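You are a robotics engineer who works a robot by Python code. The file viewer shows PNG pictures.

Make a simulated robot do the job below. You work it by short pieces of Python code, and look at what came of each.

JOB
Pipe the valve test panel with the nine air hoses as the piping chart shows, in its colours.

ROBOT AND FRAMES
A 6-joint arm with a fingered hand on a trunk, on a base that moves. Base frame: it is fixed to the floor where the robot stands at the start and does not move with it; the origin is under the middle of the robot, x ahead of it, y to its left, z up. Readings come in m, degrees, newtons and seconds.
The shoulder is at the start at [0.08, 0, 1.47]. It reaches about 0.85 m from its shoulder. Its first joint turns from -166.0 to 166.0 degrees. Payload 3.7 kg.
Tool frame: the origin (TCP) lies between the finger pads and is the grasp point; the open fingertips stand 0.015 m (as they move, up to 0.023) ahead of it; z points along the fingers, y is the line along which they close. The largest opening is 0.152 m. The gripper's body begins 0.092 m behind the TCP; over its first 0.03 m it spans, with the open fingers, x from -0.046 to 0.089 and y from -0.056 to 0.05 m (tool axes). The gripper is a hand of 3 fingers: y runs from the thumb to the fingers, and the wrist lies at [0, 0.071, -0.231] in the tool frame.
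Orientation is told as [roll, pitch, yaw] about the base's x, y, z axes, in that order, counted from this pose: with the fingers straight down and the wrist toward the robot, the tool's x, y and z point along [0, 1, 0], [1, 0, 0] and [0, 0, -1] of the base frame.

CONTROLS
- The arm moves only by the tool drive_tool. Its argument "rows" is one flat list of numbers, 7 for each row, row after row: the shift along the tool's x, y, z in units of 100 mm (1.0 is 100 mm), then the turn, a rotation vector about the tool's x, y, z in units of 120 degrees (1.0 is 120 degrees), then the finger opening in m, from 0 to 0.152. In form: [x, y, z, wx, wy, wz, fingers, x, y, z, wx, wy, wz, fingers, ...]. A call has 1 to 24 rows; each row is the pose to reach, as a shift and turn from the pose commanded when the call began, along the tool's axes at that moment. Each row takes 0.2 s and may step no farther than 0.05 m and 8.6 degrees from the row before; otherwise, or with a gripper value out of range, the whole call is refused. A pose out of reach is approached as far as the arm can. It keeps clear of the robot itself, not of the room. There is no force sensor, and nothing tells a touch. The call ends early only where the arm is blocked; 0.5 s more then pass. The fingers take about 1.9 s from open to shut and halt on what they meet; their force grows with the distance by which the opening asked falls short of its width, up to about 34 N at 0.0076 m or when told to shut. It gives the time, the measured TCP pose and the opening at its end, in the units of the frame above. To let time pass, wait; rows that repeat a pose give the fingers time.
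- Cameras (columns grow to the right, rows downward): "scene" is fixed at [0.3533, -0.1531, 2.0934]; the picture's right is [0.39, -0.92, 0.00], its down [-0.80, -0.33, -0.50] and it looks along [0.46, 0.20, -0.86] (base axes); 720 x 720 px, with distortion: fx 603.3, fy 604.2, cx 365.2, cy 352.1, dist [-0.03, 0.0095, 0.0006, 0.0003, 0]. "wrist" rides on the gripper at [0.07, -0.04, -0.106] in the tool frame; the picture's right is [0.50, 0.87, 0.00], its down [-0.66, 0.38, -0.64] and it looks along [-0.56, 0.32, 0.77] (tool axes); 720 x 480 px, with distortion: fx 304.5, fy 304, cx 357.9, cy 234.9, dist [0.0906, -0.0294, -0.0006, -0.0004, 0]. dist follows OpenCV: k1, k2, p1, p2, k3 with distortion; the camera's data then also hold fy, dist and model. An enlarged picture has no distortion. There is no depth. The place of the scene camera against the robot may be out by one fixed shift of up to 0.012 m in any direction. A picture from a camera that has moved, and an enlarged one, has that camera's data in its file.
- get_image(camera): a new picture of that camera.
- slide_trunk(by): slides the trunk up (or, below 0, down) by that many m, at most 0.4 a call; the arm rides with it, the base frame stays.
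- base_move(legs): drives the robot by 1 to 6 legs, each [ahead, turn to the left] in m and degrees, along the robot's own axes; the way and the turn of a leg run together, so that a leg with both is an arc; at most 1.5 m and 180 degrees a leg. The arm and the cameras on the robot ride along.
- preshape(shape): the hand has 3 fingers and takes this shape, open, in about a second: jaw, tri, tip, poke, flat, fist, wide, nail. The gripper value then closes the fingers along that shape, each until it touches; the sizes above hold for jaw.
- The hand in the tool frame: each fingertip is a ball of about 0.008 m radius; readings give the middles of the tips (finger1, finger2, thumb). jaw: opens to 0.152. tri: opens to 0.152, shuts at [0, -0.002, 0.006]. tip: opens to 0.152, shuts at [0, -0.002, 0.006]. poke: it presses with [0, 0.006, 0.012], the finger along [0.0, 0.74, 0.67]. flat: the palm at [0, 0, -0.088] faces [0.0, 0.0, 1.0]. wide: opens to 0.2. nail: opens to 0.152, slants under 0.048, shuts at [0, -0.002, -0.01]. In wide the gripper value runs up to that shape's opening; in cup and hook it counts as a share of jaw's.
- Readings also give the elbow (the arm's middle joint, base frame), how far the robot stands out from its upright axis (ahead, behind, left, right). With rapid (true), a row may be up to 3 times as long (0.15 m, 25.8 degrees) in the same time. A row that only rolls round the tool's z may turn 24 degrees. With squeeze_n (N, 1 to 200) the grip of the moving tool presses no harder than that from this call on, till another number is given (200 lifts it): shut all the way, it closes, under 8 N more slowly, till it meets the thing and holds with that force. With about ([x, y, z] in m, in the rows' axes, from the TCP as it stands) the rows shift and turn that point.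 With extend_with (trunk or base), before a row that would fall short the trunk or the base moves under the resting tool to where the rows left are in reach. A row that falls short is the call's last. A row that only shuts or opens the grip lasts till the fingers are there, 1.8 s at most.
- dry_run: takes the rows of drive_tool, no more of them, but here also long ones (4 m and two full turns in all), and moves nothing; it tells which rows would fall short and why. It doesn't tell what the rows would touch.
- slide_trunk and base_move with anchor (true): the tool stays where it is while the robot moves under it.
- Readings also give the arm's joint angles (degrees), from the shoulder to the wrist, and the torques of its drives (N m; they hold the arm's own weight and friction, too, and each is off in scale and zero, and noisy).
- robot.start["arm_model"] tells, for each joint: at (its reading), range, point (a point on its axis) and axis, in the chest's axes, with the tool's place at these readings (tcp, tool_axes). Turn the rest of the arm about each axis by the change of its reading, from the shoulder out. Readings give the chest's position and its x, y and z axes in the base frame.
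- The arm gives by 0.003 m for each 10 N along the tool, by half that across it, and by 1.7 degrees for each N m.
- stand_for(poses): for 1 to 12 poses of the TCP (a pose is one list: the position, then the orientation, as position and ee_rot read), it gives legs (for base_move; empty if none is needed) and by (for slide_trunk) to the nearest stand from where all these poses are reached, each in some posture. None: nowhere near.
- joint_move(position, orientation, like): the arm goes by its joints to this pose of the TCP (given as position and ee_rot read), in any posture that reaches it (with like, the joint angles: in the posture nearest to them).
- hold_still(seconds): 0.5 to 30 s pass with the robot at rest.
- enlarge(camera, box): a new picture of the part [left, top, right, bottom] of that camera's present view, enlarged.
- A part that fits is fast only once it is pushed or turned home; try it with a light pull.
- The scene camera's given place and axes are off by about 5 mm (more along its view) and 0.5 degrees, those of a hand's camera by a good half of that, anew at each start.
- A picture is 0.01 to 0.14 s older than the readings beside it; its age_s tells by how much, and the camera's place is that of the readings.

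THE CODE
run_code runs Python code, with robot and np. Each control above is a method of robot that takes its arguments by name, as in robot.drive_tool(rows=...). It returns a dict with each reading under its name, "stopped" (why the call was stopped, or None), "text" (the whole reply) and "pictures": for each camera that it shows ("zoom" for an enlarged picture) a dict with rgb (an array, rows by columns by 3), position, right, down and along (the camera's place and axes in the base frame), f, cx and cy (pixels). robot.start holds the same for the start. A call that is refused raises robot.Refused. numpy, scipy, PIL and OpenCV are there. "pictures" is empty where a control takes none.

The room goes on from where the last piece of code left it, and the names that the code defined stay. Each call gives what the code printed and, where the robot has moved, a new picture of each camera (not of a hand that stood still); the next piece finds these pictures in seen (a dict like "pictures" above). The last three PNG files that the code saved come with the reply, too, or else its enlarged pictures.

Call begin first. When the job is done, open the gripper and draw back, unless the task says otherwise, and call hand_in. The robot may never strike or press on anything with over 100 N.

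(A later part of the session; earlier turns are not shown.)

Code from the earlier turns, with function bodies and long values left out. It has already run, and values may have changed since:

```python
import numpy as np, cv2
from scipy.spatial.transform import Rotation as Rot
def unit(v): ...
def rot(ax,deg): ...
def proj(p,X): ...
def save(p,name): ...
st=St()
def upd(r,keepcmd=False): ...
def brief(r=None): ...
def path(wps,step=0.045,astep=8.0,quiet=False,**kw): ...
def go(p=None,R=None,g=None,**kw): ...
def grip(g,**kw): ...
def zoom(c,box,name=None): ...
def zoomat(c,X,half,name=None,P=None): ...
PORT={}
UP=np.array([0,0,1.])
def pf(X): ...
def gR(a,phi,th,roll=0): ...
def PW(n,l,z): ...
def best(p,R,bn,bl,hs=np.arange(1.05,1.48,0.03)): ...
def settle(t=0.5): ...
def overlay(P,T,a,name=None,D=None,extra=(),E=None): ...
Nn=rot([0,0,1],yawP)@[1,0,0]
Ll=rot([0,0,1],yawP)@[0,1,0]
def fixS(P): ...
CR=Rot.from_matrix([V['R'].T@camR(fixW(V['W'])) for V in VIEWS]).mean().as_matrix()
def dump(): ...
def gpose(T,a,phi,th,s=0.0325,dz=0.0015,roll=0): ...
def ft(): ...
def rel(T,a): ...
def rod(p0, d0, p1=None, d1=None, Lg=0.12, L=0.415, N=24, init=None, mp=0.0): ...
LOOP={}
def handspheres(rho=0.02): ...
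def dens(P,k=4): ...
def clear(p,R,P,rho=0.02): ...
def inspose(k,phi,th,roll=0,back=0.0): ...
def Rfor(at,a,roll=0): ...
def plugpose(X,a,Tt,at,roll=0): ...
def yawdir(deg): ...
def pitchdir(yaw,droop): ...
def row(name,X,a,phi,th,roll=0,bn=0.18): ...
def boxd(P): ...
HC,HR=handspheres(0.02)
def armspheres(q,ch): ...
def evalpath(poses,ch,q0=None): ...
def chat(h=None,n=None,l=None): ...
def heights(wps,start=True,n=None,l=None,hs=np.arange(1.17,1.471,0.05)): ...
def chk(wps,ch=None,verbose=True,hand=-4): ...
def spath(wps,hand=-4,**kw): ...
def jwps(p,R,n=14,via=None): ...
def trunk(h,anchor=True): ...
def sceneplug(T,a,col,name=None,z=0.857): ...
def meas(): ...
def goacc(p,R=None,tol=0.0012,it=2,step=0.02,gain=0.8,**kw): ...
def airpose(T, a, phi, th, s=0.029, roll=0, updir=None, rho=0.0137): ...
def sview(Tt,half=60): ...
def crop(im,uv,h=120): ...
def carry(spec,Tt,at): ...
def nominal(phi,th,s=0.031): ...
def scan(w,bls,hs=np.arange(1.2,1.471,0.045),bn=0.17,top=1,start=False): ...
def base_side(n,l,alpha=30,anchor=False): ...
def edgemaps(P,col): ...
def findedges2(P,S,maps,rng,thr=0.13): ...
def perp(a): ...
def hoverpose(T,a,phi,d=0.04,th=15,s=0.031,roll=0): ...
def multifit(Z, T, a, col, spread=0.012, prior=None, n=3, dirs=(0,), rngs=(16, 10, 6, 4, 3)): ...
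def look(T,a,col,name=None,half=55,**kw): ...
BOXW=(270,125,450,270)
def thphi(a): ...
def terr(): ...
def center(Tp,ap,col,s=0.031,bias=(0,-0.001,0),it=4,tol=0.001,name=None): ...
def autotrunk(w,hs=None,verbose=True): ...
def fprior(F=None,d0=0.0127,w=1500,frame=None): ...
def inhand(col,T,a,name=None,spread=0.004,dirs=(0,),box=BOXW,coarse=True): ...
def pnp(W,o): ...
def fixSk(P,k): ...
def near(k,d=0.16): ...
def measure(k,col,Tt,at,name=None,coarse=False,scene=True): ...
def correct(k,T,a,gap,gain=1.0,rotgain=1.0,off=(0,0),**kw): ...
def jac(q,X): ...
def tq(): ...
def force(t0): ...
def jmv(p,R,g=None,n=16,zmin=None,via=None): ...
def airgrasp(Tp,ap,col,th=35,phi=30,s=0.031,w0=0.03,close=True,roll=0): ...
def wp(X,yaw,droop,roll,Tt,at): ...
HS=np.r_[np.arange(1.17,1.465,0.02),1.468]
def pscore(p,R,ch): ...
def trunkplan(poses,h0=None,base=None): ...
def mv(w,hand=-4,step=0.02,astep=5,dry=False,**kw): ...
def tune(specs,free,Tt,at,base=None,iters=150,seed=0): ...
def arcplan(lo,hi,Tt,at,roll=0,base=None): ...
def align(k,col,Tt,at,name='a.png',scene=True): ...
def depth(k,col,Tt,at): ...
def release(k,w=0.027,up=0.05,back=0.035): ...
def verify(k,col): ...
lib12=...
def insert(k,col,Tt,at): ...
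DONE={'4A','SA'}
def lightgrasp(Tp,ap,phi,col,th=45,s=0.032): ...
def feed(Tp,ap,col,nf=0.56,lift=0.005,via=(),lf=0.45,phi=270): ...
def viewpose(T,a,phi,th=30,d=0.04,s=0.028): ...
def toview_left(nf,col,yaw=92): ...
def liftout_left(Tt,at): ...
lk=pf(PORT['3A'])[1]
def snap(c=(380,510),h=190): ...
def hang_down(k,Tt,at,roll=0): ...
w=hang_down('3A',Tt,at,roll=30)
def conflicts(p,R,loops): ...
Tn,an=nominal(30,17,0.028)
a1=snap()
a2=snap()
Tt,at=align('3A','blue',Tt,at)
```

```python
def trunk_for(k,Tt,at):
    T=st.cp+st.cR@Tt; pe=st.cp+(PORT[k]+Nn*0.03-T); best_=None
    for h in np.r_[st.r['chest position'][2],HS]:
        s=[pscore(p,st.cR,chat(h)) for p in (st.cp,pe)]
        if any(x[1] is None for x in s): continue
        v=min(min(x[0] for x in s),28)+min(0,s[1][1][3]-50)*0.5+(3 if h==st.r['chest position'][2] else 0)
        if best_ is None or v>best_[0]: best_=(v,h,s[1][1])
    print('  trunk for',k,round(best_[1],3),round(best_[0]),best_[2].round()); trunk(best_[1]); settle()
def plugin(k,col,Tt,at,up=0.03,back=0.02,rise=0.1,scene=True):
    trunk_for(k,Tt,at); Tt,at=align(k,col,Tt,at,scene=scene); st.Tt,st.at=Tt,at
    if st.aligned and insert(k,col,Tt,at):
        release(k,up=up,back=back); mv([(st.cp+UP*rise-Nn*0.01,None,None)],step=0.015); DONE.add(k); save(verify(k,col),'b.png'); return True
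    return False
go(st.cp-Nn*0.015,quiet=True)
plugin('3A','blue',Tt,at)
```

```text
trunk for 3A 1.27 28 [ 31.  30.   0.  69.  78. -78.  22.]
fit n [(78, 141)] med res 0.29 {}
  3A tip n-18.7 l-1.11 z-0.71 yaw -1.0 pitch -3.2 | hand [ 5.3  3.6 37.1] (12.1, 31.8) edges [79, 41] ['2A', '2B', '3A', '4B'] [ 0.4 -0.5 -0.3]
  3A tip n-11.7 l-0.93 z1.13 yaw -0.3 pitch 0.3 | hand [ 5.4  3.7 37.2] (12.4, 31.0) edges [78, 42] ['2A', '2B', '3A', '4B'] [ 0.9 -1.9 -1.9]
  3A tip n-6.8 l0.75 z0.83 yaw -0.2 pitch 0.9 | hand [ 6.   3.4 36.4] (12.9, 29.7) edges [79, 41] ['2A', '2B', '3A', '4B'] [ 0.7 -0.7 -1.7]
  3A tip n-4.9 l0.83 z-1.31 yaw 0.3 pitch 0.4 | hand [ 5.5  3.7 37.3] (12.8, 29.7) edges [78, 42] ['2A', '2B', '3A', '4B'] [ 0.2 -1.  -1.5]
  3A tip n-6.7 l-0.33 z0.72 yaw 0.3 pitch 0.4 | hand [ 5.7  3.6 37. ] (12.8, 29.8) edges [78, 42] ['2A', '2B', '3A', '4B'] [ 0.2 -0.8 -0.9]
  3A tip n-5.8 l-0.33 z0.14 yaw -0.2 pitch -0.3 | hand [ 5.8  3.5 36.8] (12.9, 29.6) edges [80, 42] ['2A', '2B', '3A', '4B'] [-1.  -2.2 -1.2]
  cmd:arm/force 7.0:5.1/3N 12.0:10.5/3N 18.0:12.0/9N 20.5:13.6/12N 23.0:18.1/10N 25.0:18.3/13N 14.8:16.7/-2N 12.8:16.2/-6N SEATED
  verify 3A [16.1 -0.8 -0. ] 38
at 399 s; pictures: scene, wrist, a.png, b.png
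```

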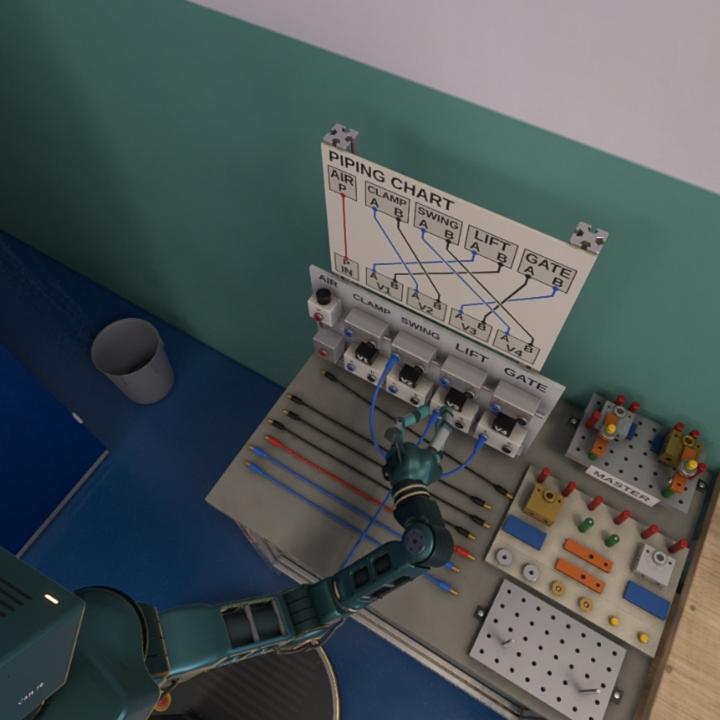

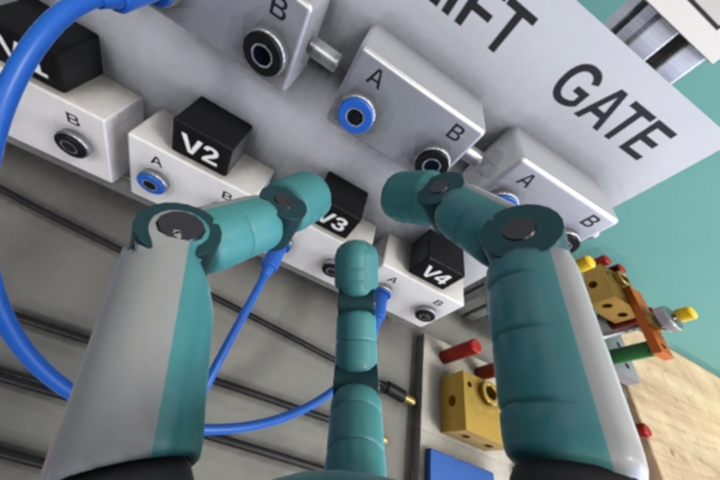

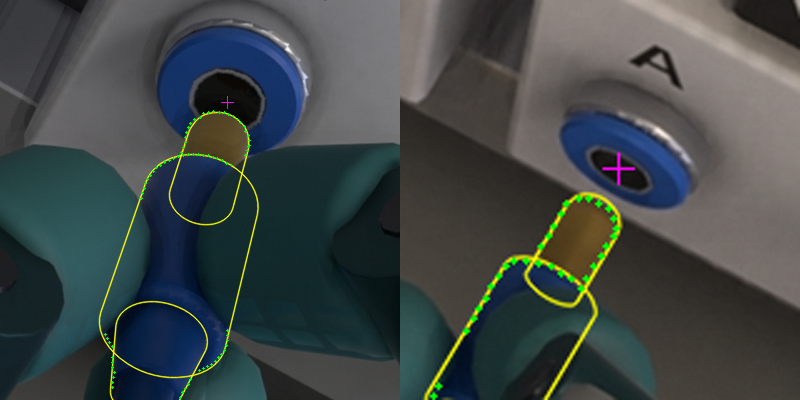

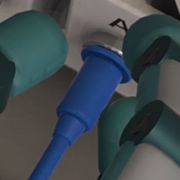

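```python
lib12=lib12.replace("(A>14.3 and F[0]>12.5)","(A>15.4 and F[0]>12.5)").replace("back=A*1e-3-0.0035","back=A*1e-3-0.0045").replace("if F[0]>-2.5: back-=0.002","if F[0]>-4: back-=0.002").replace("ok=A>13.2 and F[0]<-1.5 and Am-A<3","ok=A>13.2 and F[0]<-3.5 and Am-A<3.5").replace("back+0.0025","back+0.0035")
lib12=lib12.replace("correct(k,T,a,gap,step=0.01,rotgain=1.0 if i<2 else 0.5)","correct(k,T,a,gap,step=0.01,gain=1.0 if i<2 else 0.6,rotgain=1.0 if i<2 else 0.5)").replace("np.hypot(e[1],e[2])<0.7","np.hypot(e[1],e[2])<0.9").replace("np.hypot(e[1],e[2])<1.0","np.hypot(e[1],e[2])<1.3")
open('lib12.py','w').write(lib12); exec(lib12)
mv([(PW(0.74,0.12,1.16),gR(yawdir(5),30,12),0.028)]); trunk(1.468); mv([(PW(0.64,0.26,1.08),gR(yawdir(25),30,12),None)])
Zs=fixS(zoom('scene',[225,340,365,480],'a.png'))
for n_,l_ in [(0.726,0.368),(0.762,0.352),(0.797,0.368)]:
    for th,yw in [(45,90),(55,90),(65,90),(55,75)]:
        p,R=gpose(PW(n_,l_,0.857),yawdir(yw),270,th); b=best(p,R,0.177,0.18,HS)
        print(n_,th,yw,conflicts(p,R,['4A']),round(b[0]),round(b[1],2),'box %.0f'%((boxd(pf(p+HC@R.T))-HR)[30:].min()*1e3))
```

```text
0.726 45 90 {'4A': {'wrist': -11}} 20 1.35 box 63
0.726 55 90 {'4A': {'wrist': -10}} 27 1.39 box 76
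0.726 65 90 {'4A': {'wrist': 9}} 32 1.41 box 79
0.726 55 75 {} 41 1.43 box 76
0.762 45 90 {'4A': {'wrist': -9}} 18 1.29 box 43
0.762 55 90 {'4A': {'wrist': -26}} 23 1.33 box 43
0.762 65 90 {'4A': {'wrist': -20}} 29 1.37 box 43
0.762 55 75 {'4A': {'wrist': -5}} 38 1.39 box 60
0.797 45 90 {} 20 1.23 box 8
0.797 55 90 {'4A': {'wrist': -4}} 23 1.27 box 9
0.797 65 90 {'4A': {'wrist': -8}} 28 1.31 box 9
0.797 55 75 {'4A': {'wrist': -9}} 39 1.35 box 26
at 408 s; pictures: scene, wrist, a.png
```

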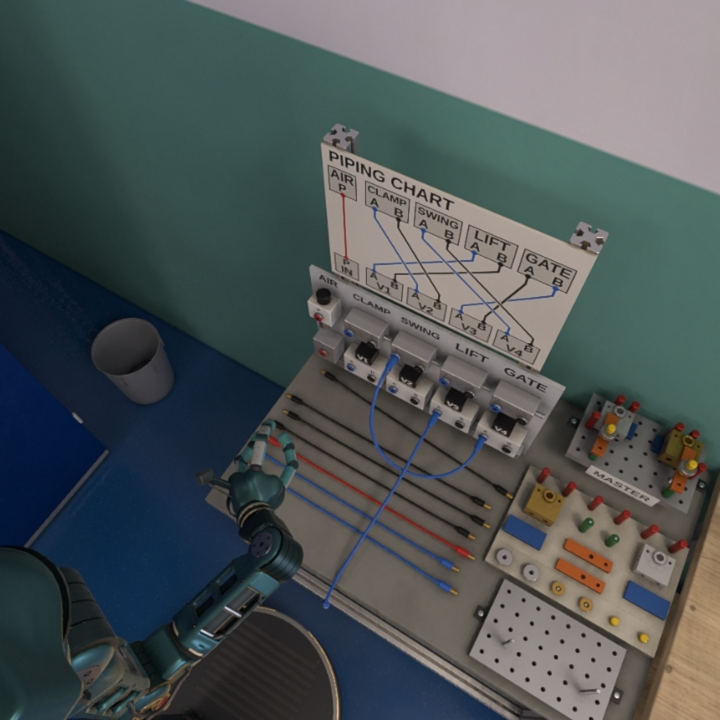

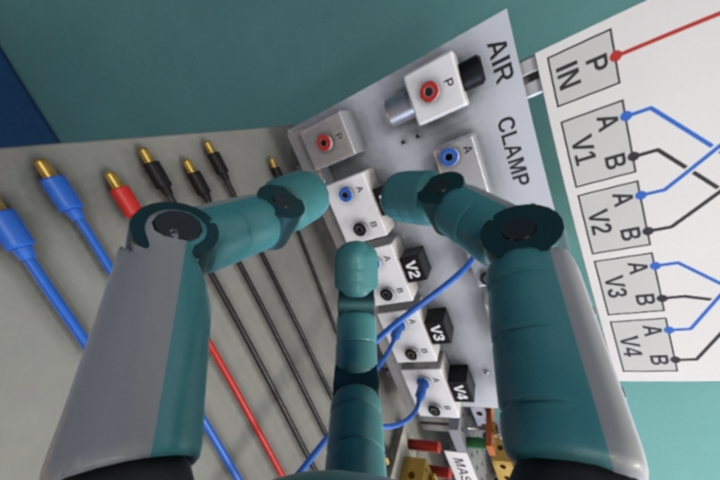

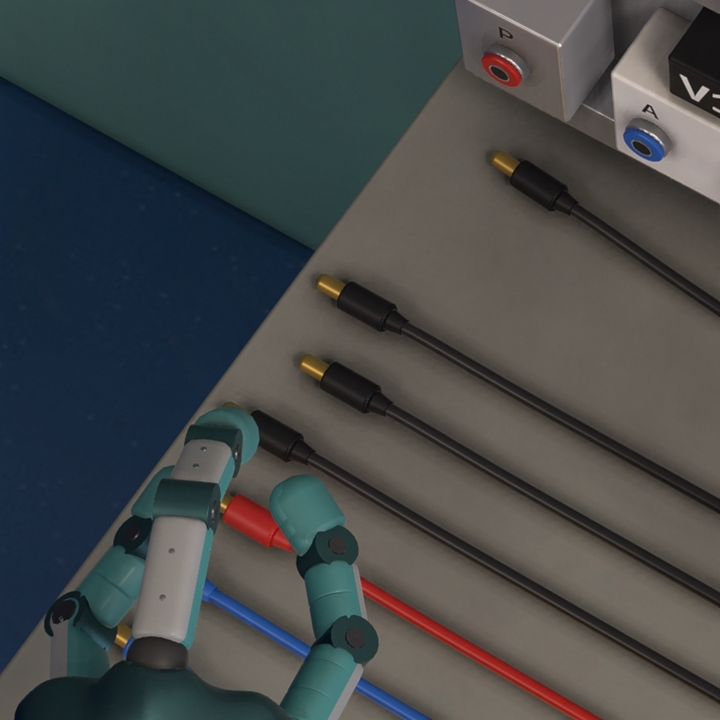

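```python
def lightgrasp(Tp,ap,phi,col,th=45,s=0.031):
    p,R=gpose(Tp,ap,phi,th,s=s,dz=0.005)
    e=goacc(p+UP*0.011,R,hand=-12); off=st.cp-(p+UP*0.011); t0=tq()
    for dz in (0.006,0.003,0.0):
        go(p+off+UP*dz,R,step=0.004,quiet=True); F=force(t0)
        if F[2]<-4: break
    print('down',dz,ft()[-1],'F',F); q=p+off+UP*dz
    path([(q-UP*0.002,R,0.0),(q-UP*0.004,R,0.0),(q-UP*0.004,R,0.0)],quiet=True,squeeze_n=5); settle()
    if dz>0 and force(t0)[2]>-4: go(p+off-UP*0.002,quiet=True)
    print('shut',ft(),'F',force(t0))
    return p+off
def feed(Tp,ap,col,nf=0.565,lift=0.005,via=(),lf=0.45,phi=270,th=48,yf=92):
    p,R=gpose(Tp,ap,phi,th,s=0.031,dz=0.0045)
    mv([(p+UP*0.02-R@CR[:,2]*0.012,R,0.026)],hand=-12); settle()
    Tp,ap=look(Tp,ap,col,'a.png',spread=0.005,prior=lambda T,a:[(T[2]-0.02*a[2]-0.857)*3e3,a[2]*60])
    pg=lightgrasp(Tp,ap,phi,col,th); go(pg+UP*0.006,step=0.003,quiet=True)
    if st.w<0.003: raise RuntimeError('no plug')
    Tt=st.cR.T@(Tp-pg+UP*0.002); at=st.cR.T@ap
    for n_,l_,z_,yw in list(via)+[(nf,lf,0.855+lift,yf)]:
        mv([wp(PW(n_,l_,z_),yw,0,0,Tt,at)],hand=-12,step=0.012,astep=3); print('  ',n_,l_,ft()[:6])
        if st.w<0.002: raise RuntimeError('plug slipped')
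    save(zoom('wrist',BOXW),'b.png')
    mv([wp(PW(nf,lf-0.002,0.843),yf,12,0,Tt,at)],hand=-12,step=0.006,astep=3); grip(0.034,quiet=True); settle(1.0)
    mv([(st.cp+UP*0.05+Ll*0.02,None,None)],hand=-12)
Tp,ap=PW(0.7265,0.369,0.857),Ll
p,R=gpose(Tp,ap,270,48)
w,e=jmv(PW(0.66,0.36,0.99),R,0.026); mv(w,step=0.04,astep=8); mv([(p+UP*0.07+Ll*0.02,R,None)])
feed(Tp,ap,'black',via=[(0.722,0.42,0.868,92),(0.70,0.44,0.89,95),(0.60,0.445,0.89,100)],lift=0.015,yf=102)
```

```text
jmv {'m': 21.1, 'jump': 3.0, 'hand': 106.0, 'arm': 212.0, 'q': [6.0, 19.0, 0.0, 69.0, 82.0, -94.0, 87.0], 'q5': 90.6} z [1.07 1.03 1.01 0.99 0.98 0.99] n [0.65 0.67 0.68 0.68 0.67 0.66]
anchor drift [ 2.2289  0.202  -5.1   ]
fit n [(122, 172)] med res 0.30 {}
plug [0.7274 0.3686 0.8565] yaw 90.0 droop -0.2
down 0.003 [17.4 18.2 38.5] F [ 0.3  0.7 -6.3]
shut ('rho', array([12.5, 11.8,  5.6]), 'z', array([6.5, 6.4, 3.4]), 'w', 0.0043, 'h', array([16.1, 15.9, 26.1])) F [-0.9  0.5 -4.8]
   0.722 0.42 ('rho', array([12.5, 11.8,  5.6]), 'z', array([6.5, 6.4, 3.4]), 'w', 0.0043)
   0.7 0.44 ('rho', array([12.5, 11.8,  5.6]), 'z', array([6.5, 6.4, 3.4]), 'w', 0.0043)
   0.6 0.445 ('rho', array([12.5, 11.8,  5.6]), 'z', array([6.5, 6.4, 3.4]), 'w', 0.0043)
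   0.565 0.45 ('rho', array([12.5, 11.8,  5.6]), 'z', array([6.5, 6.4, 3.4]), 'w', 0.0043)
at 436 s; pictures: scene, wrist, a.png, b.png
```

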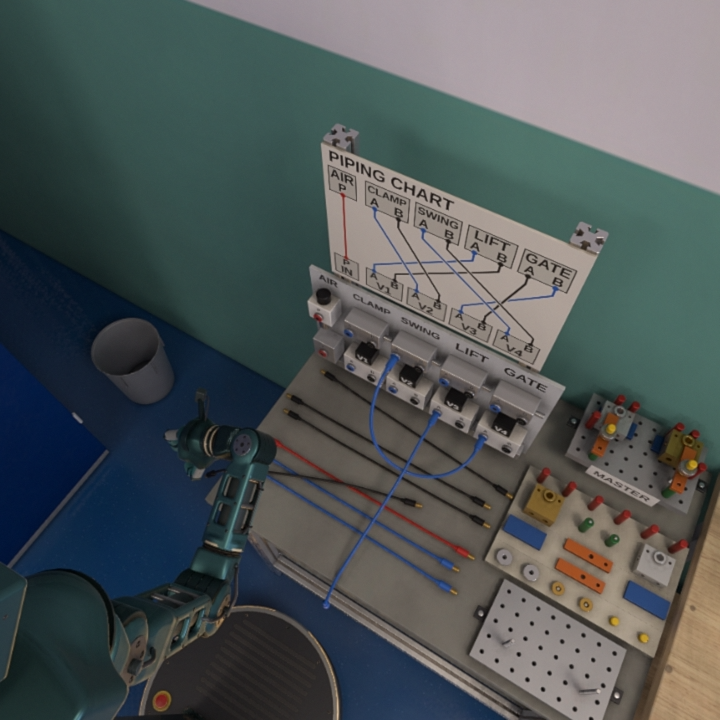

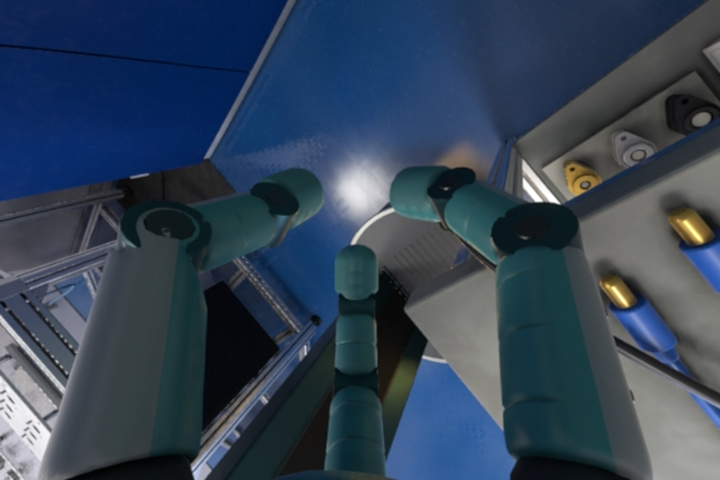

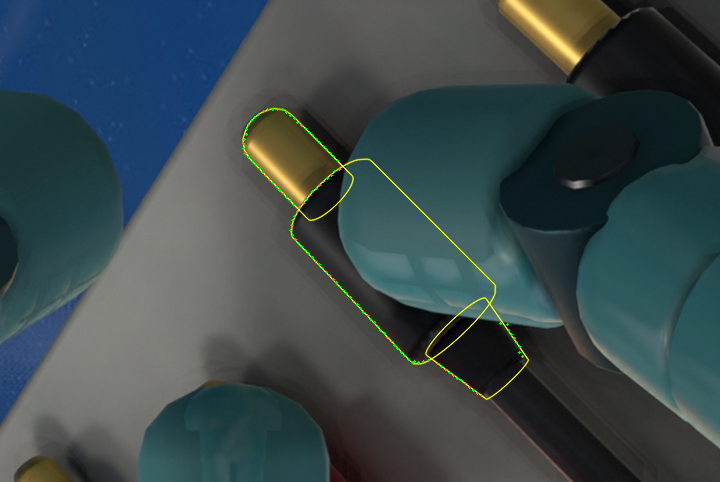

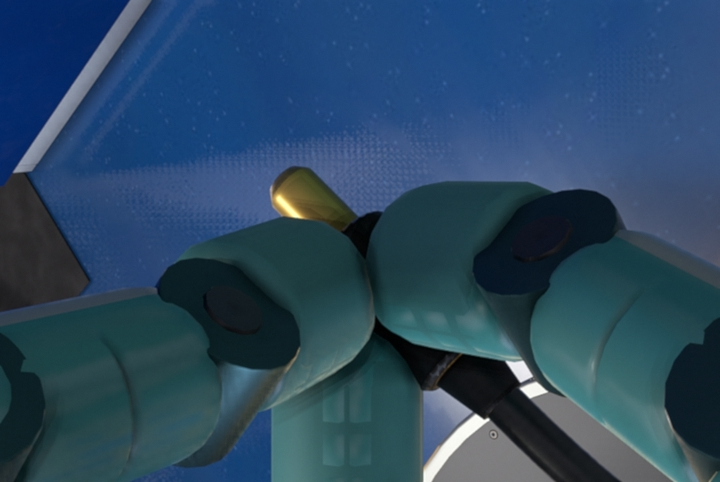

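```python
Tp,ap=toview_left(0.563,'black',yaw=103)
a1=crop(overlay(st.Z,Tp,ap,E=st.fitdat[0][2]),proj(st.Z,Tp-ap*0.022),170); save(a1,'c.png')
ok=len(st.fitdat[0][1])>0.6*len(st.fitdat[0][3]); print(ok)
if ok: Tt,at=airgrasp(Tp,ap,'black',th=36,s=0.0315)
```

```text
jmv {'m': 2.6, 'jump': 3.3, 'hand': 23.0, 'arm': 183.0, 'q': [-28.0, 23.0, 0.0, 59.0, 14.0, -112.0, -21.0], 'q5': 86.3} z [0.9  0.88 0.87 0.87 0.87 0.87] n [0.57 0.59 0.59 0.59 0.57 0.54]
fit n [(112, 140)] med res 0.18 {}
plug [0.5646 0.4329 0.7966] yaw 115.0 droop 49.0
True
mv: clear -9 cap 3.4 [(0, 11, 1.467, 3), (10, 13, 1.45, 8)]
Traceback (most recent call last):
  File "code89", line 5, in <module>
    if ok: Tt,at=airgrasp(Tp,ap,'black',th=36,s=0.0315)
                 ~~~~~~~~^^^^^^^^^^^^^^^^^^^^^^^^^^^^^^
  File "code69", line 6, in airgrasp
    mv(w,hand=2,step=0.008,astep=3); settle()
    ~~^^^^^^^^^^^^^^^^^^^^^^^^^^^^^
RuntimeError: no route
at 443 s; pictures: scene, wrist, a.png, c.png
```

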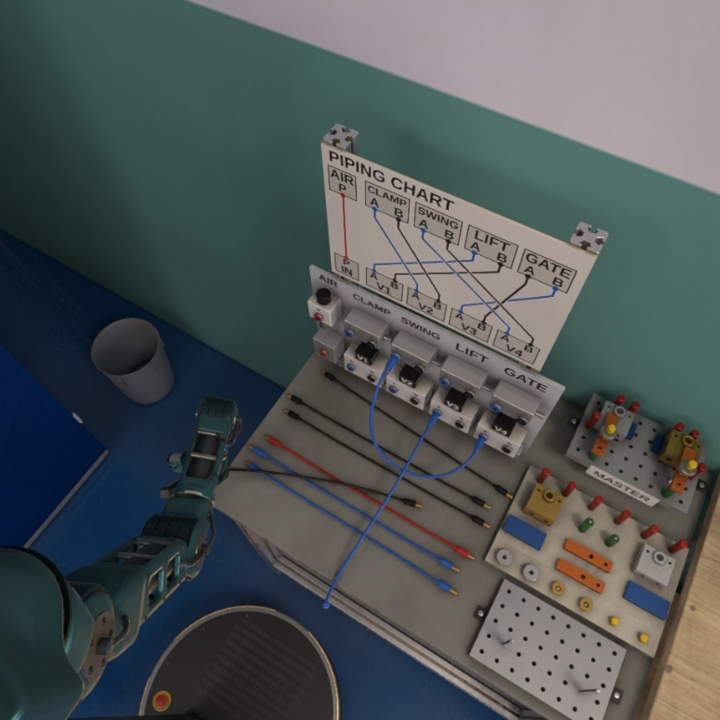

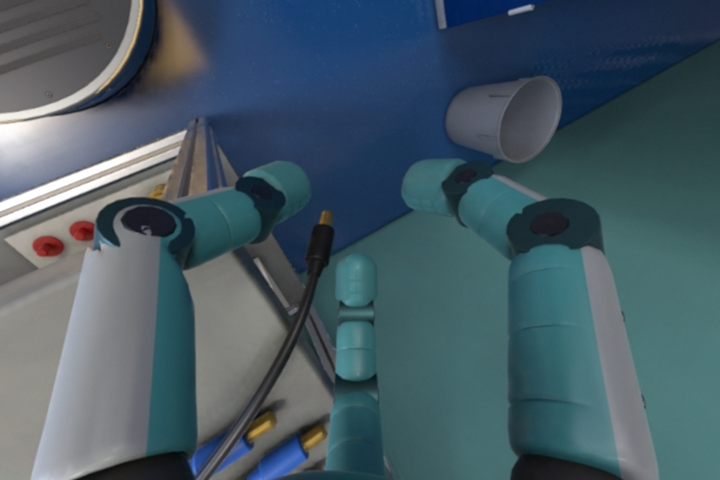

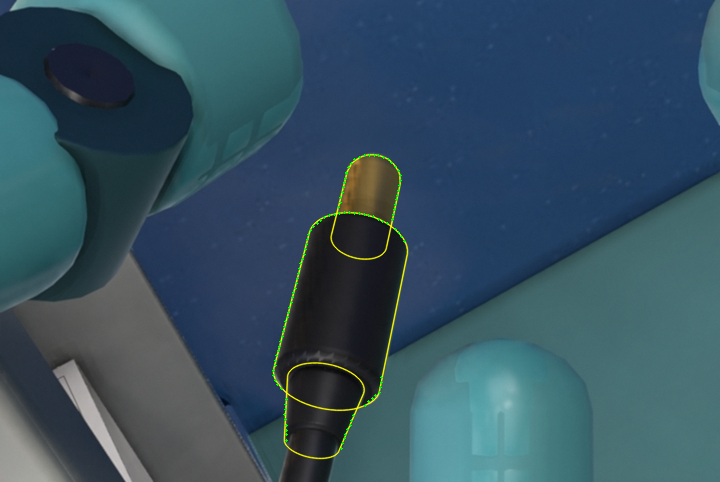

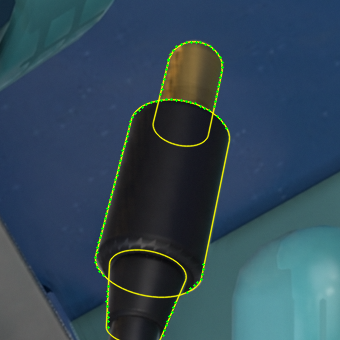

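```python
def pickpose(Tp,ap,s=0.0315,phi=30,ths=(34,36,38,41,44),dls=range(-30,31,5),obst=None):
    G=Tp-ap*s; res=[]
    for th in ths:
        for dl in dls:
            R=rot(UP,dl)@gR(ap,phi,th); p=G-R@np.array([0,0,0.0055])
            cl=(boxd(pf(p+HC@R.T))-HR).min()*1e3; m=max(pscore(p,R,chat(h))[0] for h in (1.40,1.42,1.44,1.455,1.468))
            ob=0 if obst is None else min(0,(np.linalg.norm((pf(p+HC@R.T))[:,None]-obst[None],axis=2)-HR[:,None]).min()*1e3-5)
            res.append((min(cl,6)+min(m,8)*0.7-0.08*abs(dl)-0.25*abs(th-36)+ob*0.3,th,dl,cl,m,p,R))
    b=max(res,key=lambda t:t[0]); print('pick th %d dyaw %d clear %.1f margin %.1f'%b[1:5]); return b[5],b[6]
def airgrasp(Tp,ap,col,s=0.0315,w0=0.029,close=True,phi=30,**kw):
    p,R=pickpose(Tp,ap,s,phi,**kw); f=np.radians(phi); e=R@np.array([np.cos(f),np.sin(f),0]); u=unit(e*0.85-R[:,2]*0.5)
    w=[(p+u*0.026,R,w0+0.004),(p+u*0.009,R,w0),(p+u*0.001,R,None)]
    mv(w,hand=1,step=0.008,astep=3); settle()
    Tt,at=center(Tp,ap,col,s=s,name='a.png'); rel(Tt,at)
    e=(Tt-at*s)-np.array([0,-0.001,0.0055])
    if np.linalg.norm(e)>0.002 or not close: raise RuntimeError('not closing')
    grip(0.0,squeeze_n=10,quiet=True); settle(0.5); print(ft())
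    th,ph=thphi(at); return inhand(col,*nominal(ph,th-11,s-0.002),'b.png')
Tt,at=airgrasp(Tp,ap,'black')
```

```text
pick th 41 dyaw -25 clear 4.9 margin 7.9
mv: clear 6 cap 2.9 []
Traceback (most recent call last):
  File "code90", line 20, in <module>
    Tt,at=airgrasp(Tp,ap,'black')
          ~~~~~~~~^^^^^^^^^^^^^^^
  File "code90", line 14, in airgrasp
    mv(w,hand=1,step=0.008,astep=3); settle()
    ~~^^^^^^^^^^^^^^^^^^^^^^^^^^^^^
RuntimeError: no route
at 443 s; pictures: none, as the robot has not moved
```

```python
HS=np.r_[np.arange(1.17,1.385,0.02),np.arange(1.39,1.467,0.006),1.468]
def trunk(h,anchor=True):
    by=float(h-st.r['chest position'][2])
    if abs(by)<0.002: return
    cp=st.cp.copy(); r=robot.slide_trunk(by=by,anchor=anchor); upd(r)
    if r['stopped']: print('!!',r['stopped'])
    if anchor and np.linalg.norm(st.p-cp)>0.007: print('anchor drift',(st.p-cp)*1e3)
Tt,at=airgrasp(Tp,ap,'black')
```

```text
pick th 41 dyaw -25 clear 4.9 margin 7.9
mv: clear 6 cap 3.4 [(0, 10, 1.467, 3), (9, 16, 1.444, 3)]
fit n [(158, 158)] med res 0.26 {}
  centre err [-1.1388 -0.6127 -0.0094] (40.8, 5.2) track [-1.0424 -1.1682 -1.0001]
fit n [(155, 158)] med res 0.26 {}
  centre err [-0.4945 -0.9503 -0.2699] (41.0, 5.1) track [-0.1563 -0.8481 -0.8074]
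fit n [(153, 156)] med res 0.28 {}
  centre err [ 0.009  -0.5999  0.9063] (40.9, 5.2) track [1.4652 0.4845 0.6636]
fit n [(157, 158)] med res 0.28 {}
  centre err [-0.7427  0.203   0.3123] (40.9, 5.3) track [0.5392 1.1434 1.2341]
s 17.9 up 15.5 left -9.6 d 18.3 | s 43.7 up -13.9 left -13.8 d 19.6 | s 32.5 up -0.8 left 22.6 d 22.6
('rho', array([14.6, 14.3, 12.3]), 'z', array([5.6, 6.2, 5.8]), 'w', 0.0099, 'h', array([-29.9, -30.5, -30.1]))
fit n [(94, 154)] med res 0.63 {}
  T_t [17.5597 -1.7827 32.1021] (35.2, -7.3)
s 25.2 up 10.2 left -8.6 d 13.3 | s 39.0 up -10.3 left -4.9 d 11.4 | s 30.4 up 2.7 left 12.6 d 12.9
at 452 s; pictures: scene, wrist, a.png, b.png
```

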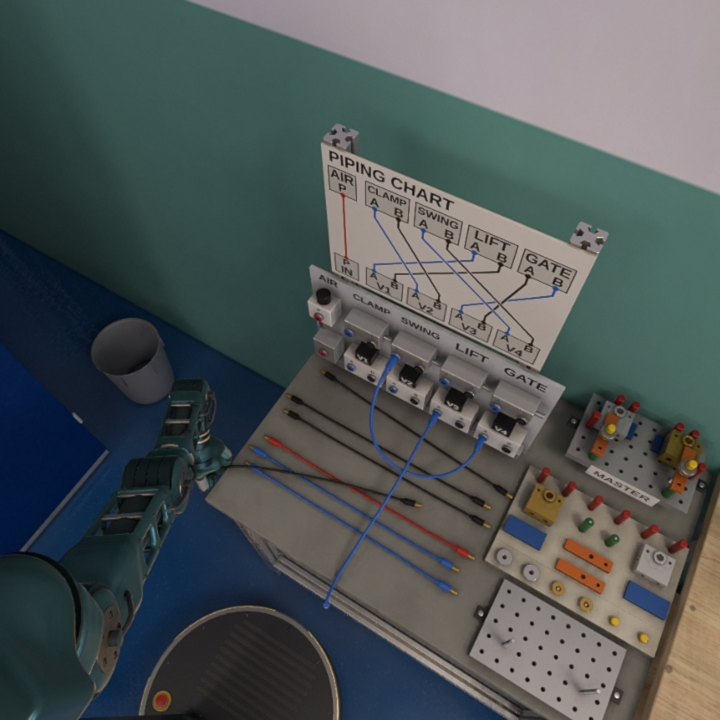

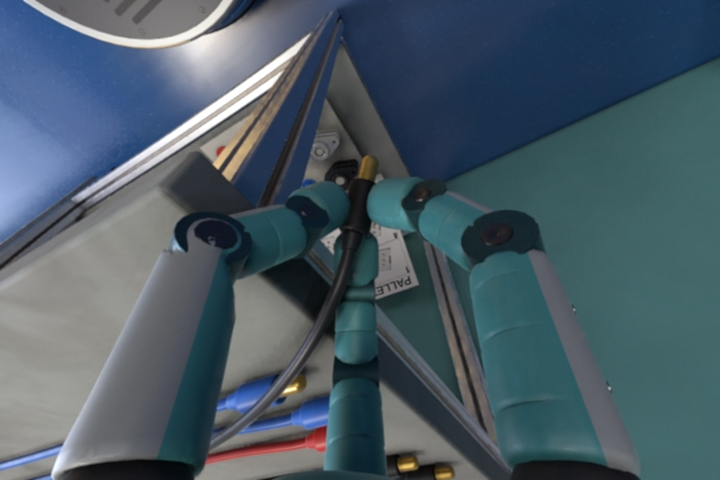

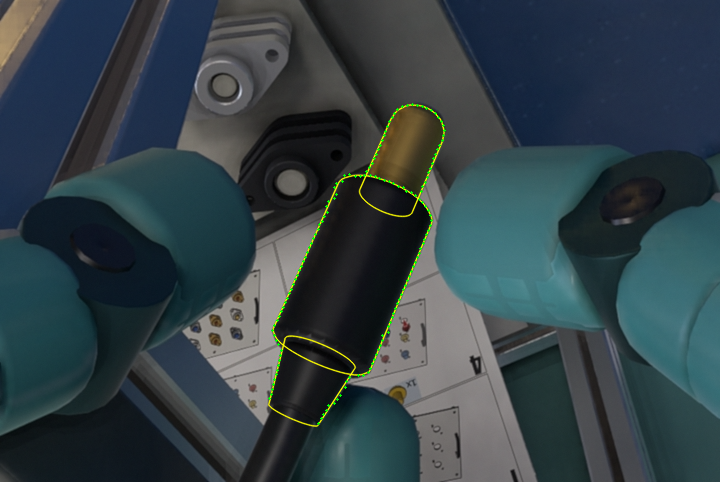

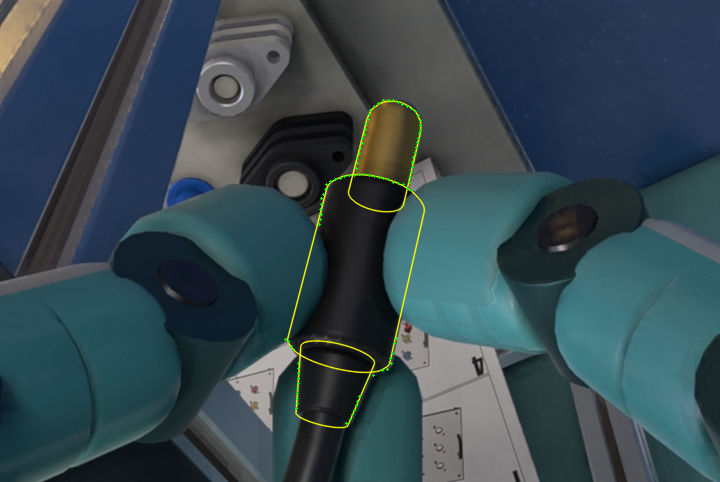

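```python
def wp(X,yaw,droop,roll,Tt,at):
    ph=thphi(at)[1]; return plugpose(X,pitchdir(yaw,droop),Tt,at,roll+(ph-30))+(None,)
def liftout_left(Tt,at):
    T=pf(st.cp+st.cR@Tt); b=pf(st.cR@at); y=np.degrees(np.arctan2(b[1],b[0]))
    mv([(st.cp+Ll*0.012+UP*0.008,None,None),wp(PW(T[0],0.482,0.825),y-5,30,0,Tt,at),wp(PW(T[0]+0.01,0.485,0.88),80,-5,0,Tt,at),wp(PW(0.62,0.43,0.94),50,-10,0,Tt,at)],hand=0,step=0.018,astep=5)
def hangplan(k,Tt,at,roll):
    lk=pf(PORT[k])[1]
    S=[[0.62,0.43,0.94,50,-10,0],[0.72,0.33,1.13,20,-20,0],[0.77,0.25,1.33,0,-20,10],[0.68,lk+0.03,1.35,0,-10,15],[0.625,lk,1.33,0,-5,15],[0.625,lk,1.21,0,0,15],[0.77,lk,1.13,0,0,roll],[0.845,lk,1.07,0,0,roll]]
    F=[[0]*6,[.02,.02,.02,10,10,20],[.02,.03,.01,15,12,30],[.02,.02,.01,15,12,30],[.01,.01,.01,12,10,30],[.01,.01,.01,12,12,30],[.01,0,.01,5,10,20],[0]*6]
    return tune(S,F,Tt,at,iters=150)[1:]
w=hangplan('4B',Tt,at,30)
liftout_left(Tt,at); print(ft()); Tt,at=inhand('black',Tt,at,'a.png'); mv(w,dry=True)
```

```text
tuned 13.2
[[  0.62   0.43   0.94  50.   -10.     0.  ]
 [  0.71   0.33   1.14  20.59 -23.21  -2.02]
 [  0.79   0.24   1.33  15.   -27.29  26.28]
 [  0.69  -0.08   1.35  -2.11 -11.21  45.  ]
 [  0.62  -0.12   1.33  -7.   -13.88  45.  ]
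 [  0.64  -0.11   1.21 -12.   -12.    45.  ]
 [  0.76  -0.11   1.13   0.24  -9.43  22.86]
 [  0.84  -0.11   1.07   0.     0.    30.  ]]
mv: clear 11 cap 11.1 [(0, 3, 1.45, 7), (2, 29, 1.462, 10)]
('rho', array([13.6, 14.3, 12.3]), 'z', array([5.8, 6.2, 5.8]), 'w', 0.0104, 'h', array([98.1, 78.6, 79.6]))
fit n [(45, 150)] med res 0.40 {}
  T_t [15.2525 -1.2694 33.5377] (29.3, -6.6)
s 26.3 up 12.4 left -0.1 d 12.4 | s 37.8 up -6.2 left -10.9 d 12.5 | s 30.6 up -5.8 left 11.4 d 12.8
mv: clear 65 cap 12.2 [(0, 67, 1.461, 9)]
at 461 s; pictures: scene, wrist, a.png
```

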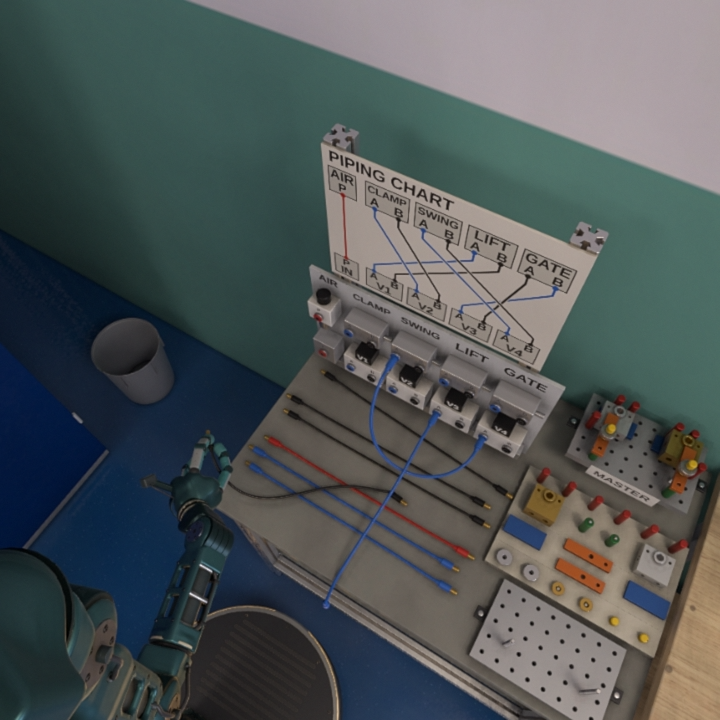

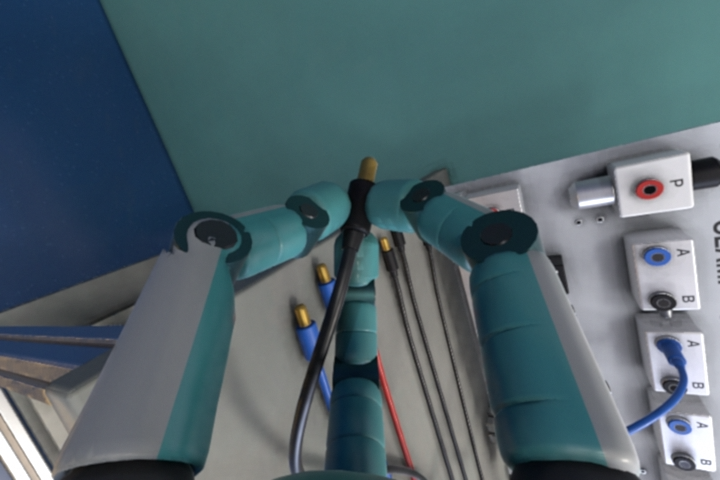

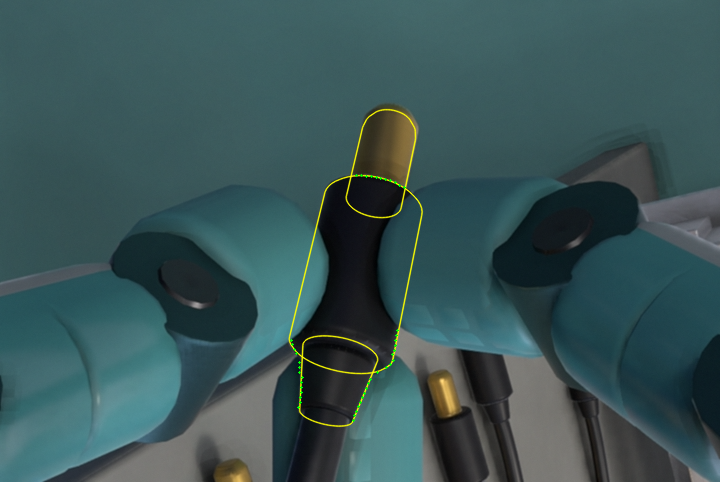

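```python
ims=[]
mv(w[:2],step=0.028,astep=6); ims.append(snap()); print(ft()[:6])
mv(w[2:4],step=0.028,astep=6); settle(1); ims.append(snap()); print(ft()[:6])
mv(w[4:],step=0.025,astep=6); print(ft()[:6])
save(np.hstack(ims),'a.png'); Tt,at=inhand('black',Tt,at)
```

```text
('rho', array([13.9, 14.3, 12.3]), 'z', array([5.3, 6.2, 5.8]), 'w', 0.0104)
('rho', array([13.9, 14.4, 12.3]), 'z', array([5.3, 4.6, 5.8]), 'w', 0.0103)
('rho', array([13.8, 14.4, 12.3]), 'z', array([4.7, 4.6, 5.8]), 'w', 0.0103)
fit n [(93, 147)] med res 0.42 {}
  T_t [15.1179 -2.6989 34.697 ] (29.5, -11.7)
s 29.1 up 11.2 left -7.7 d 13.6 | s 40.4 up -9.1 left -6.6 d 11.3 | s 31.1 up 1.3 left 12.8 d 12.9
at 475 s; pictures: scene, wrist, a.png
```

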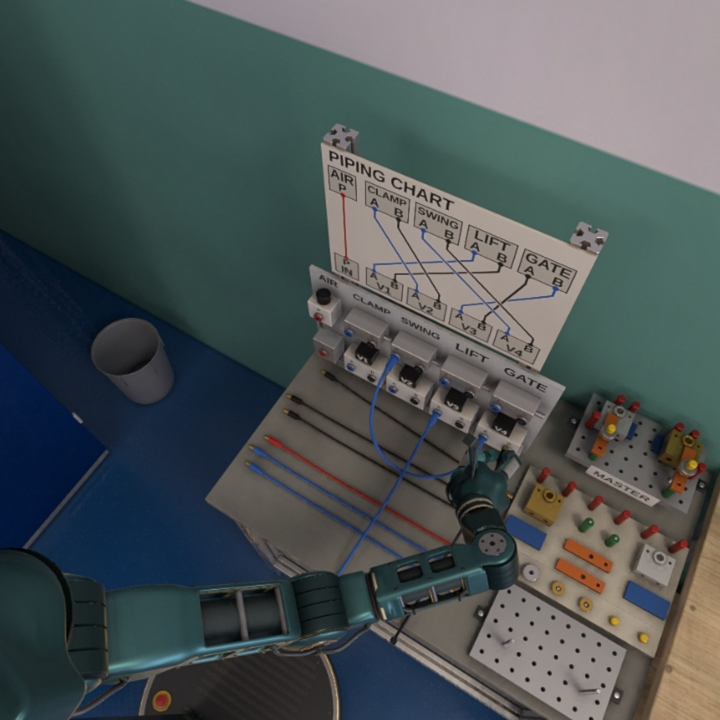

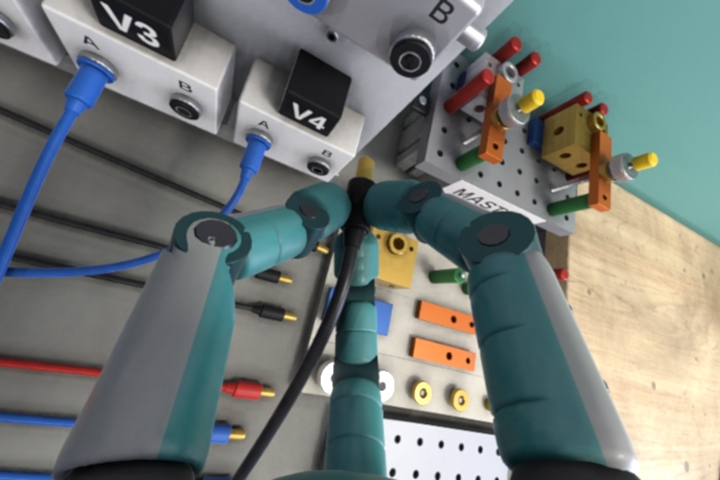

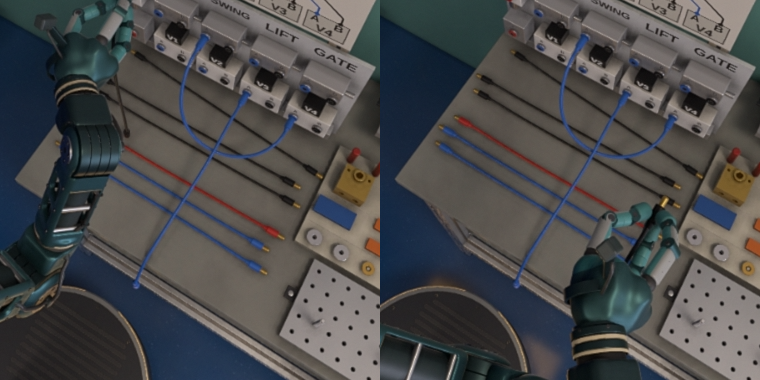

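```python
def toport(k,Tt,at,roll,col):
    lk=pf(PORT[k])[1]; z=PORT[k][2]
    mv([wp(PW(0.85,lk,z+0.05),0,0,roll,Tt,at),wp(PORT[k]-Nn*0.03,0,0,roll,Tt,at)],step=0.015,hand=8); settle()
    return plugin(k,col,Tt,at)
toport('4B',Tt,at,30,'black')
```

```text
trunk for 4B 1.27 26 [ 41.  47.   0.  51.  65. -81.  31.]
fit n [(113, 179)] med res 0.48 {}
  4B tip n-30.8 l1.42 z0.90 yaw -0.1 pitch -0.6 | hand [15.9 -3.7 33. ] (28.7, -12.7) edges [111, 43] ['4B'] [ 0.6 -0.4 -0.2]
  4B tip n-13.1 l2.28 z0.23 yaw 0.5 pitch 0.7 | hand [15.9 -3.6 33.5] (29.4, -12.9) edges [114, 43] ['4B'] [-0.1 -0.5 -0.1]
  4B tip n-6.1 l-0.94 z-0.12 yaw -0.5 pitch -1.0 | hand [15.9 -3.6 32.9] (28.4, -12.5) edges [112, 46] ['4B'] [ 0.1 -0.8 -0.2]
  4B tip n-4.8 l-1.13 z0.75 yaw 0.1 pitch 0.8 | hand [16.1 -3.6 33.3] (29.8, -12.9) edges [115, 45] ['4B'] [ 0.1 -0.6 -0.1]
  4B tip n-5.4 l-0.63 z-0.24 yaw 0.2 pitch 0.7 | hand [16.3 -3.7 33.1] (30.2, -13.0) edges [114, 46] ['4B'] [-0.3 -0.3 -0.1]
  cmd:arm/force 7.0:6.3/3N 12.0:10.2/5N 18.0:10.9/12N 20.5:11.8/16N 23.0:13.1/20N 25.0:12.9/22N 8.4:10.4/-4N NOT SURE
at 504 s; pictures: scene, wrist, a.png
```

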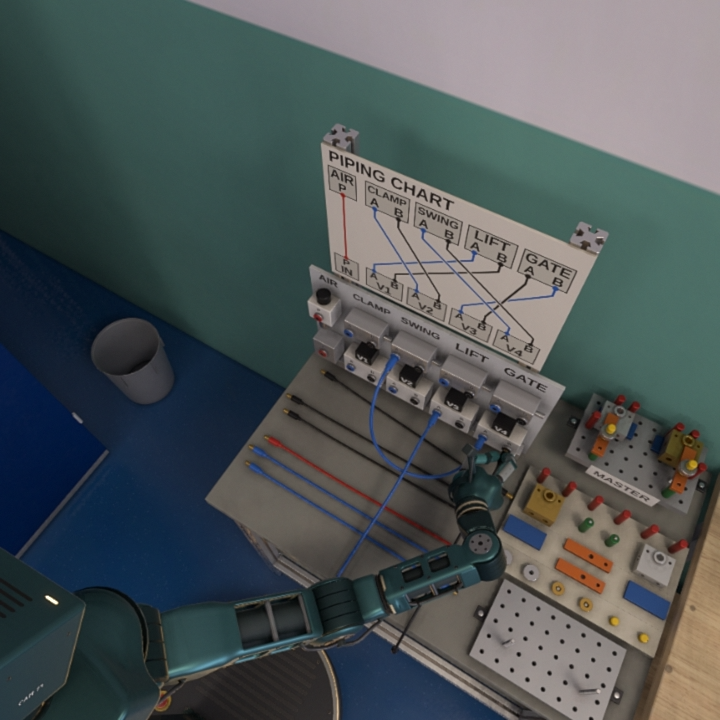

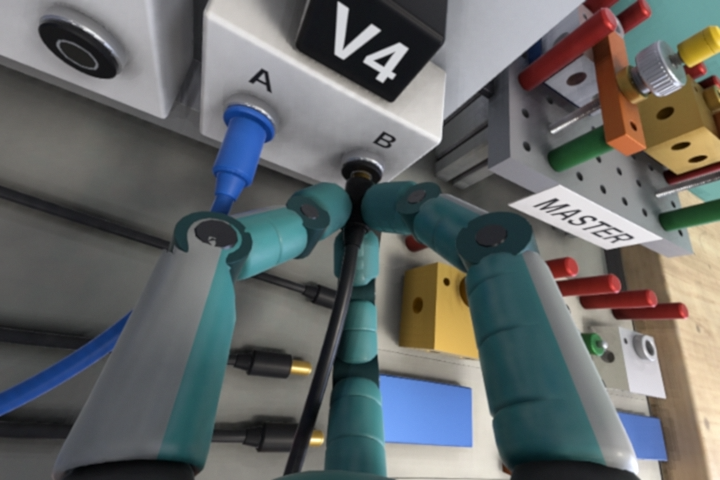

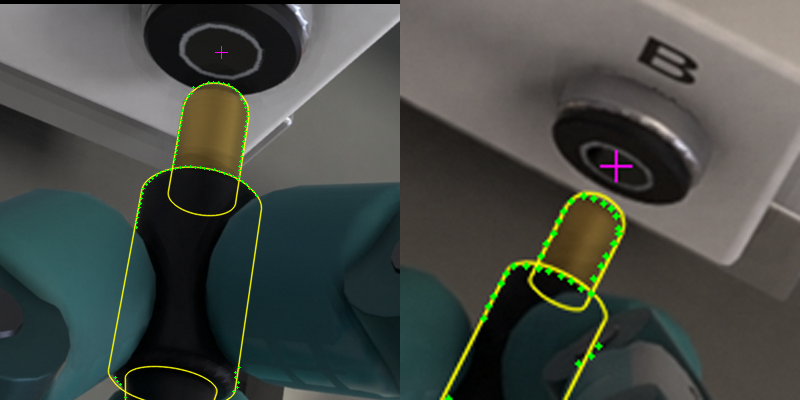

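```python
Tt,at=st.Tt,st.at
print(ft(),pf(st.p-st.cp)*1e3,np.degrees(pf(Rot.from_matrix(st.R@st.cR.T).as_rotvec())),st.r['joint torques'])
T,a,Tt2,at2=measure('4B','black',Tt,at,'a.png',scene=False)
Zs=zoomat('scene',PORT['4B']-Nn*0.03,60,'b.png')
```

```text
('rho', array([12.3, 12.4, 12.3]), 'z', array([5.3, 4.7, 5.8]), 'w', 0.0098, 'h', array([107. ,  88.6,  97.7])) [-1.0911  1.3183  1.545 ] [-0.4069  0.003  -0.1421] [-0.69, 15.67, -0.18, 5.06, 1.07, 0.16, -0.18]
  4B tip n10.6 l-0.01 z1.16 yaw 2.1 pitch 2.4 | hand [16.  -4.6 33.5] (32.2, -16.0) edges [72] ['3B'] [-0.3 -0.3 -0.4]
at 504 s; pictures: a.png, b.png
```

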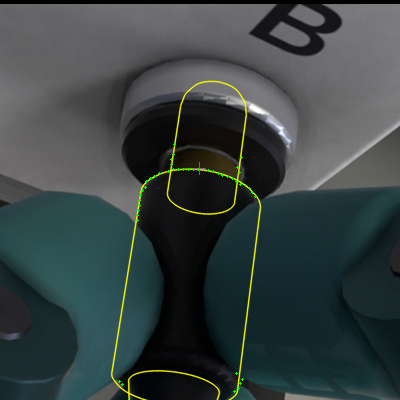

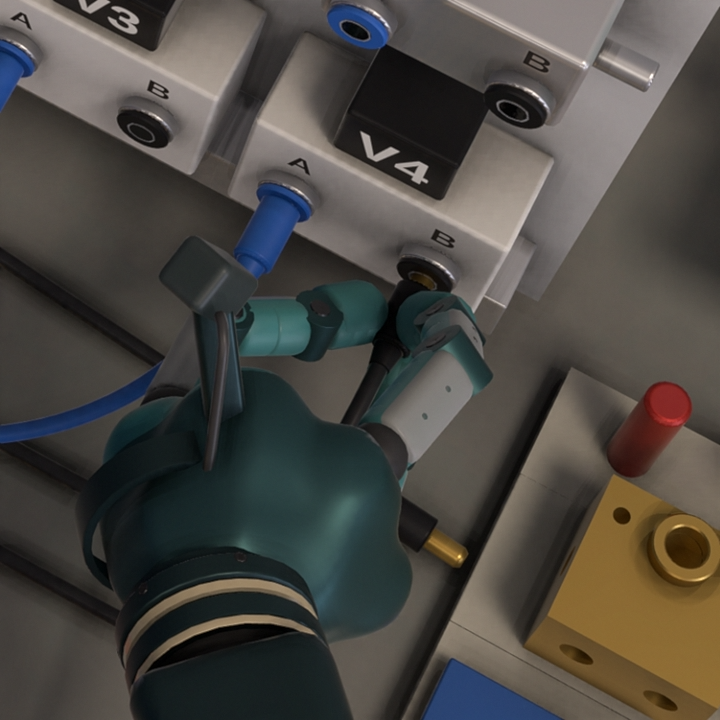

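```python
go(st.cp-Nn*0.03,step=0.004,quiet=True,squeeze_n=10); settle()
HC2,HR2=handspheres(0.013); HR2=HR2+0.0015
def plugclear(p,R,k=None):
    Cw=pf(p+HC2@R.T); best_=(99,None)
    for j in DONE-{k}:
        c=pf(PORT[j]); P=np.array([[c[0]-d,c[1],c[2]] for d in np.arange(0,0.051,0.005)]); r=np.array([0.007]*6+[0.005]+[0.003]*4)
        d=(np.linalg.norm(Cw[:,None]-P[None],axis=2)-HR2[:,None]-r[None]).min()*1e3
        if d<best_[0]: best_=(d,j)
    return best_
def rolls(k,Tt,at,rs=range(-60,91,15),loops=('4A',)):
    for rl in rs:
        p,R,_=wp(PORT[k]+Nn*0.016,0,0,rl,Tt,at); d,j=plugclear(p,R,k); b=max(pscore(p+Nn*0.012,R,chat(h))[0] for h in HS[::2])
        print(' roll',rl,'plug %.0f'%d,j,'box %.0f'%((boxd(pf(p+HC2@R.T))-HR2).min()*1e3),'kin %.0f'%b,conflicts(p,R,loops))
T,a,Tt,at=measure('4B','black',Tt,at,None,coarse=True)
rolls('4B',Tt,at); save(verify('4A','blue'),'a.png')
```

```text
fit n [(110, 176)] med res 0.43 {}
  4B tip n-17.8 l-0.60 z-1.59 yaw -1.1 pitch -2.0 | hand [15.3 -3.5 33.4] (27.3, -11.5) edges [108, 42] ['4B'] [-0.1 -0.4 -0.1]
 roll -60 plug 3 4A box 10 kin 33 {'4A': {'fing': 5, 'palm': -19}}
 roll -45 plug 13 4A box 10 kin 42 {'4A': {'palm': -17}}
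 roll -30 plug 19 4A box 10 kin 48 {'4A': {'fing': 11, 'palm': -11}}
 roll -15 plug 8 4A box 10 kin 47 {'4A': {'fing': -3, 'palm': -12}}
 roll 0 plug -5 4A box 10 kin 42 {'4A': {'fing': -11, 'palm': 2}}
 roll 15 plug -7 4A box 10 kin 38 {'4A': {'fing': -6}}
 roll 30 plug 3 4A box 10 kin 32 {'4A': {'fing': 4}}
 roll 45 plug 10 4A box 10 kin 29 {}
 roll 60 plug 17 4A box 10 kin 28 {}
 roll 75 plug 24 4A box 10 kin 12 {}
 roll 90 plug 27 4A box 10 kin -99 {}
  verify 4A [16.3 -0.2 -0. ] 44
at 508 s; pictures: scene, wrist, a.png
```

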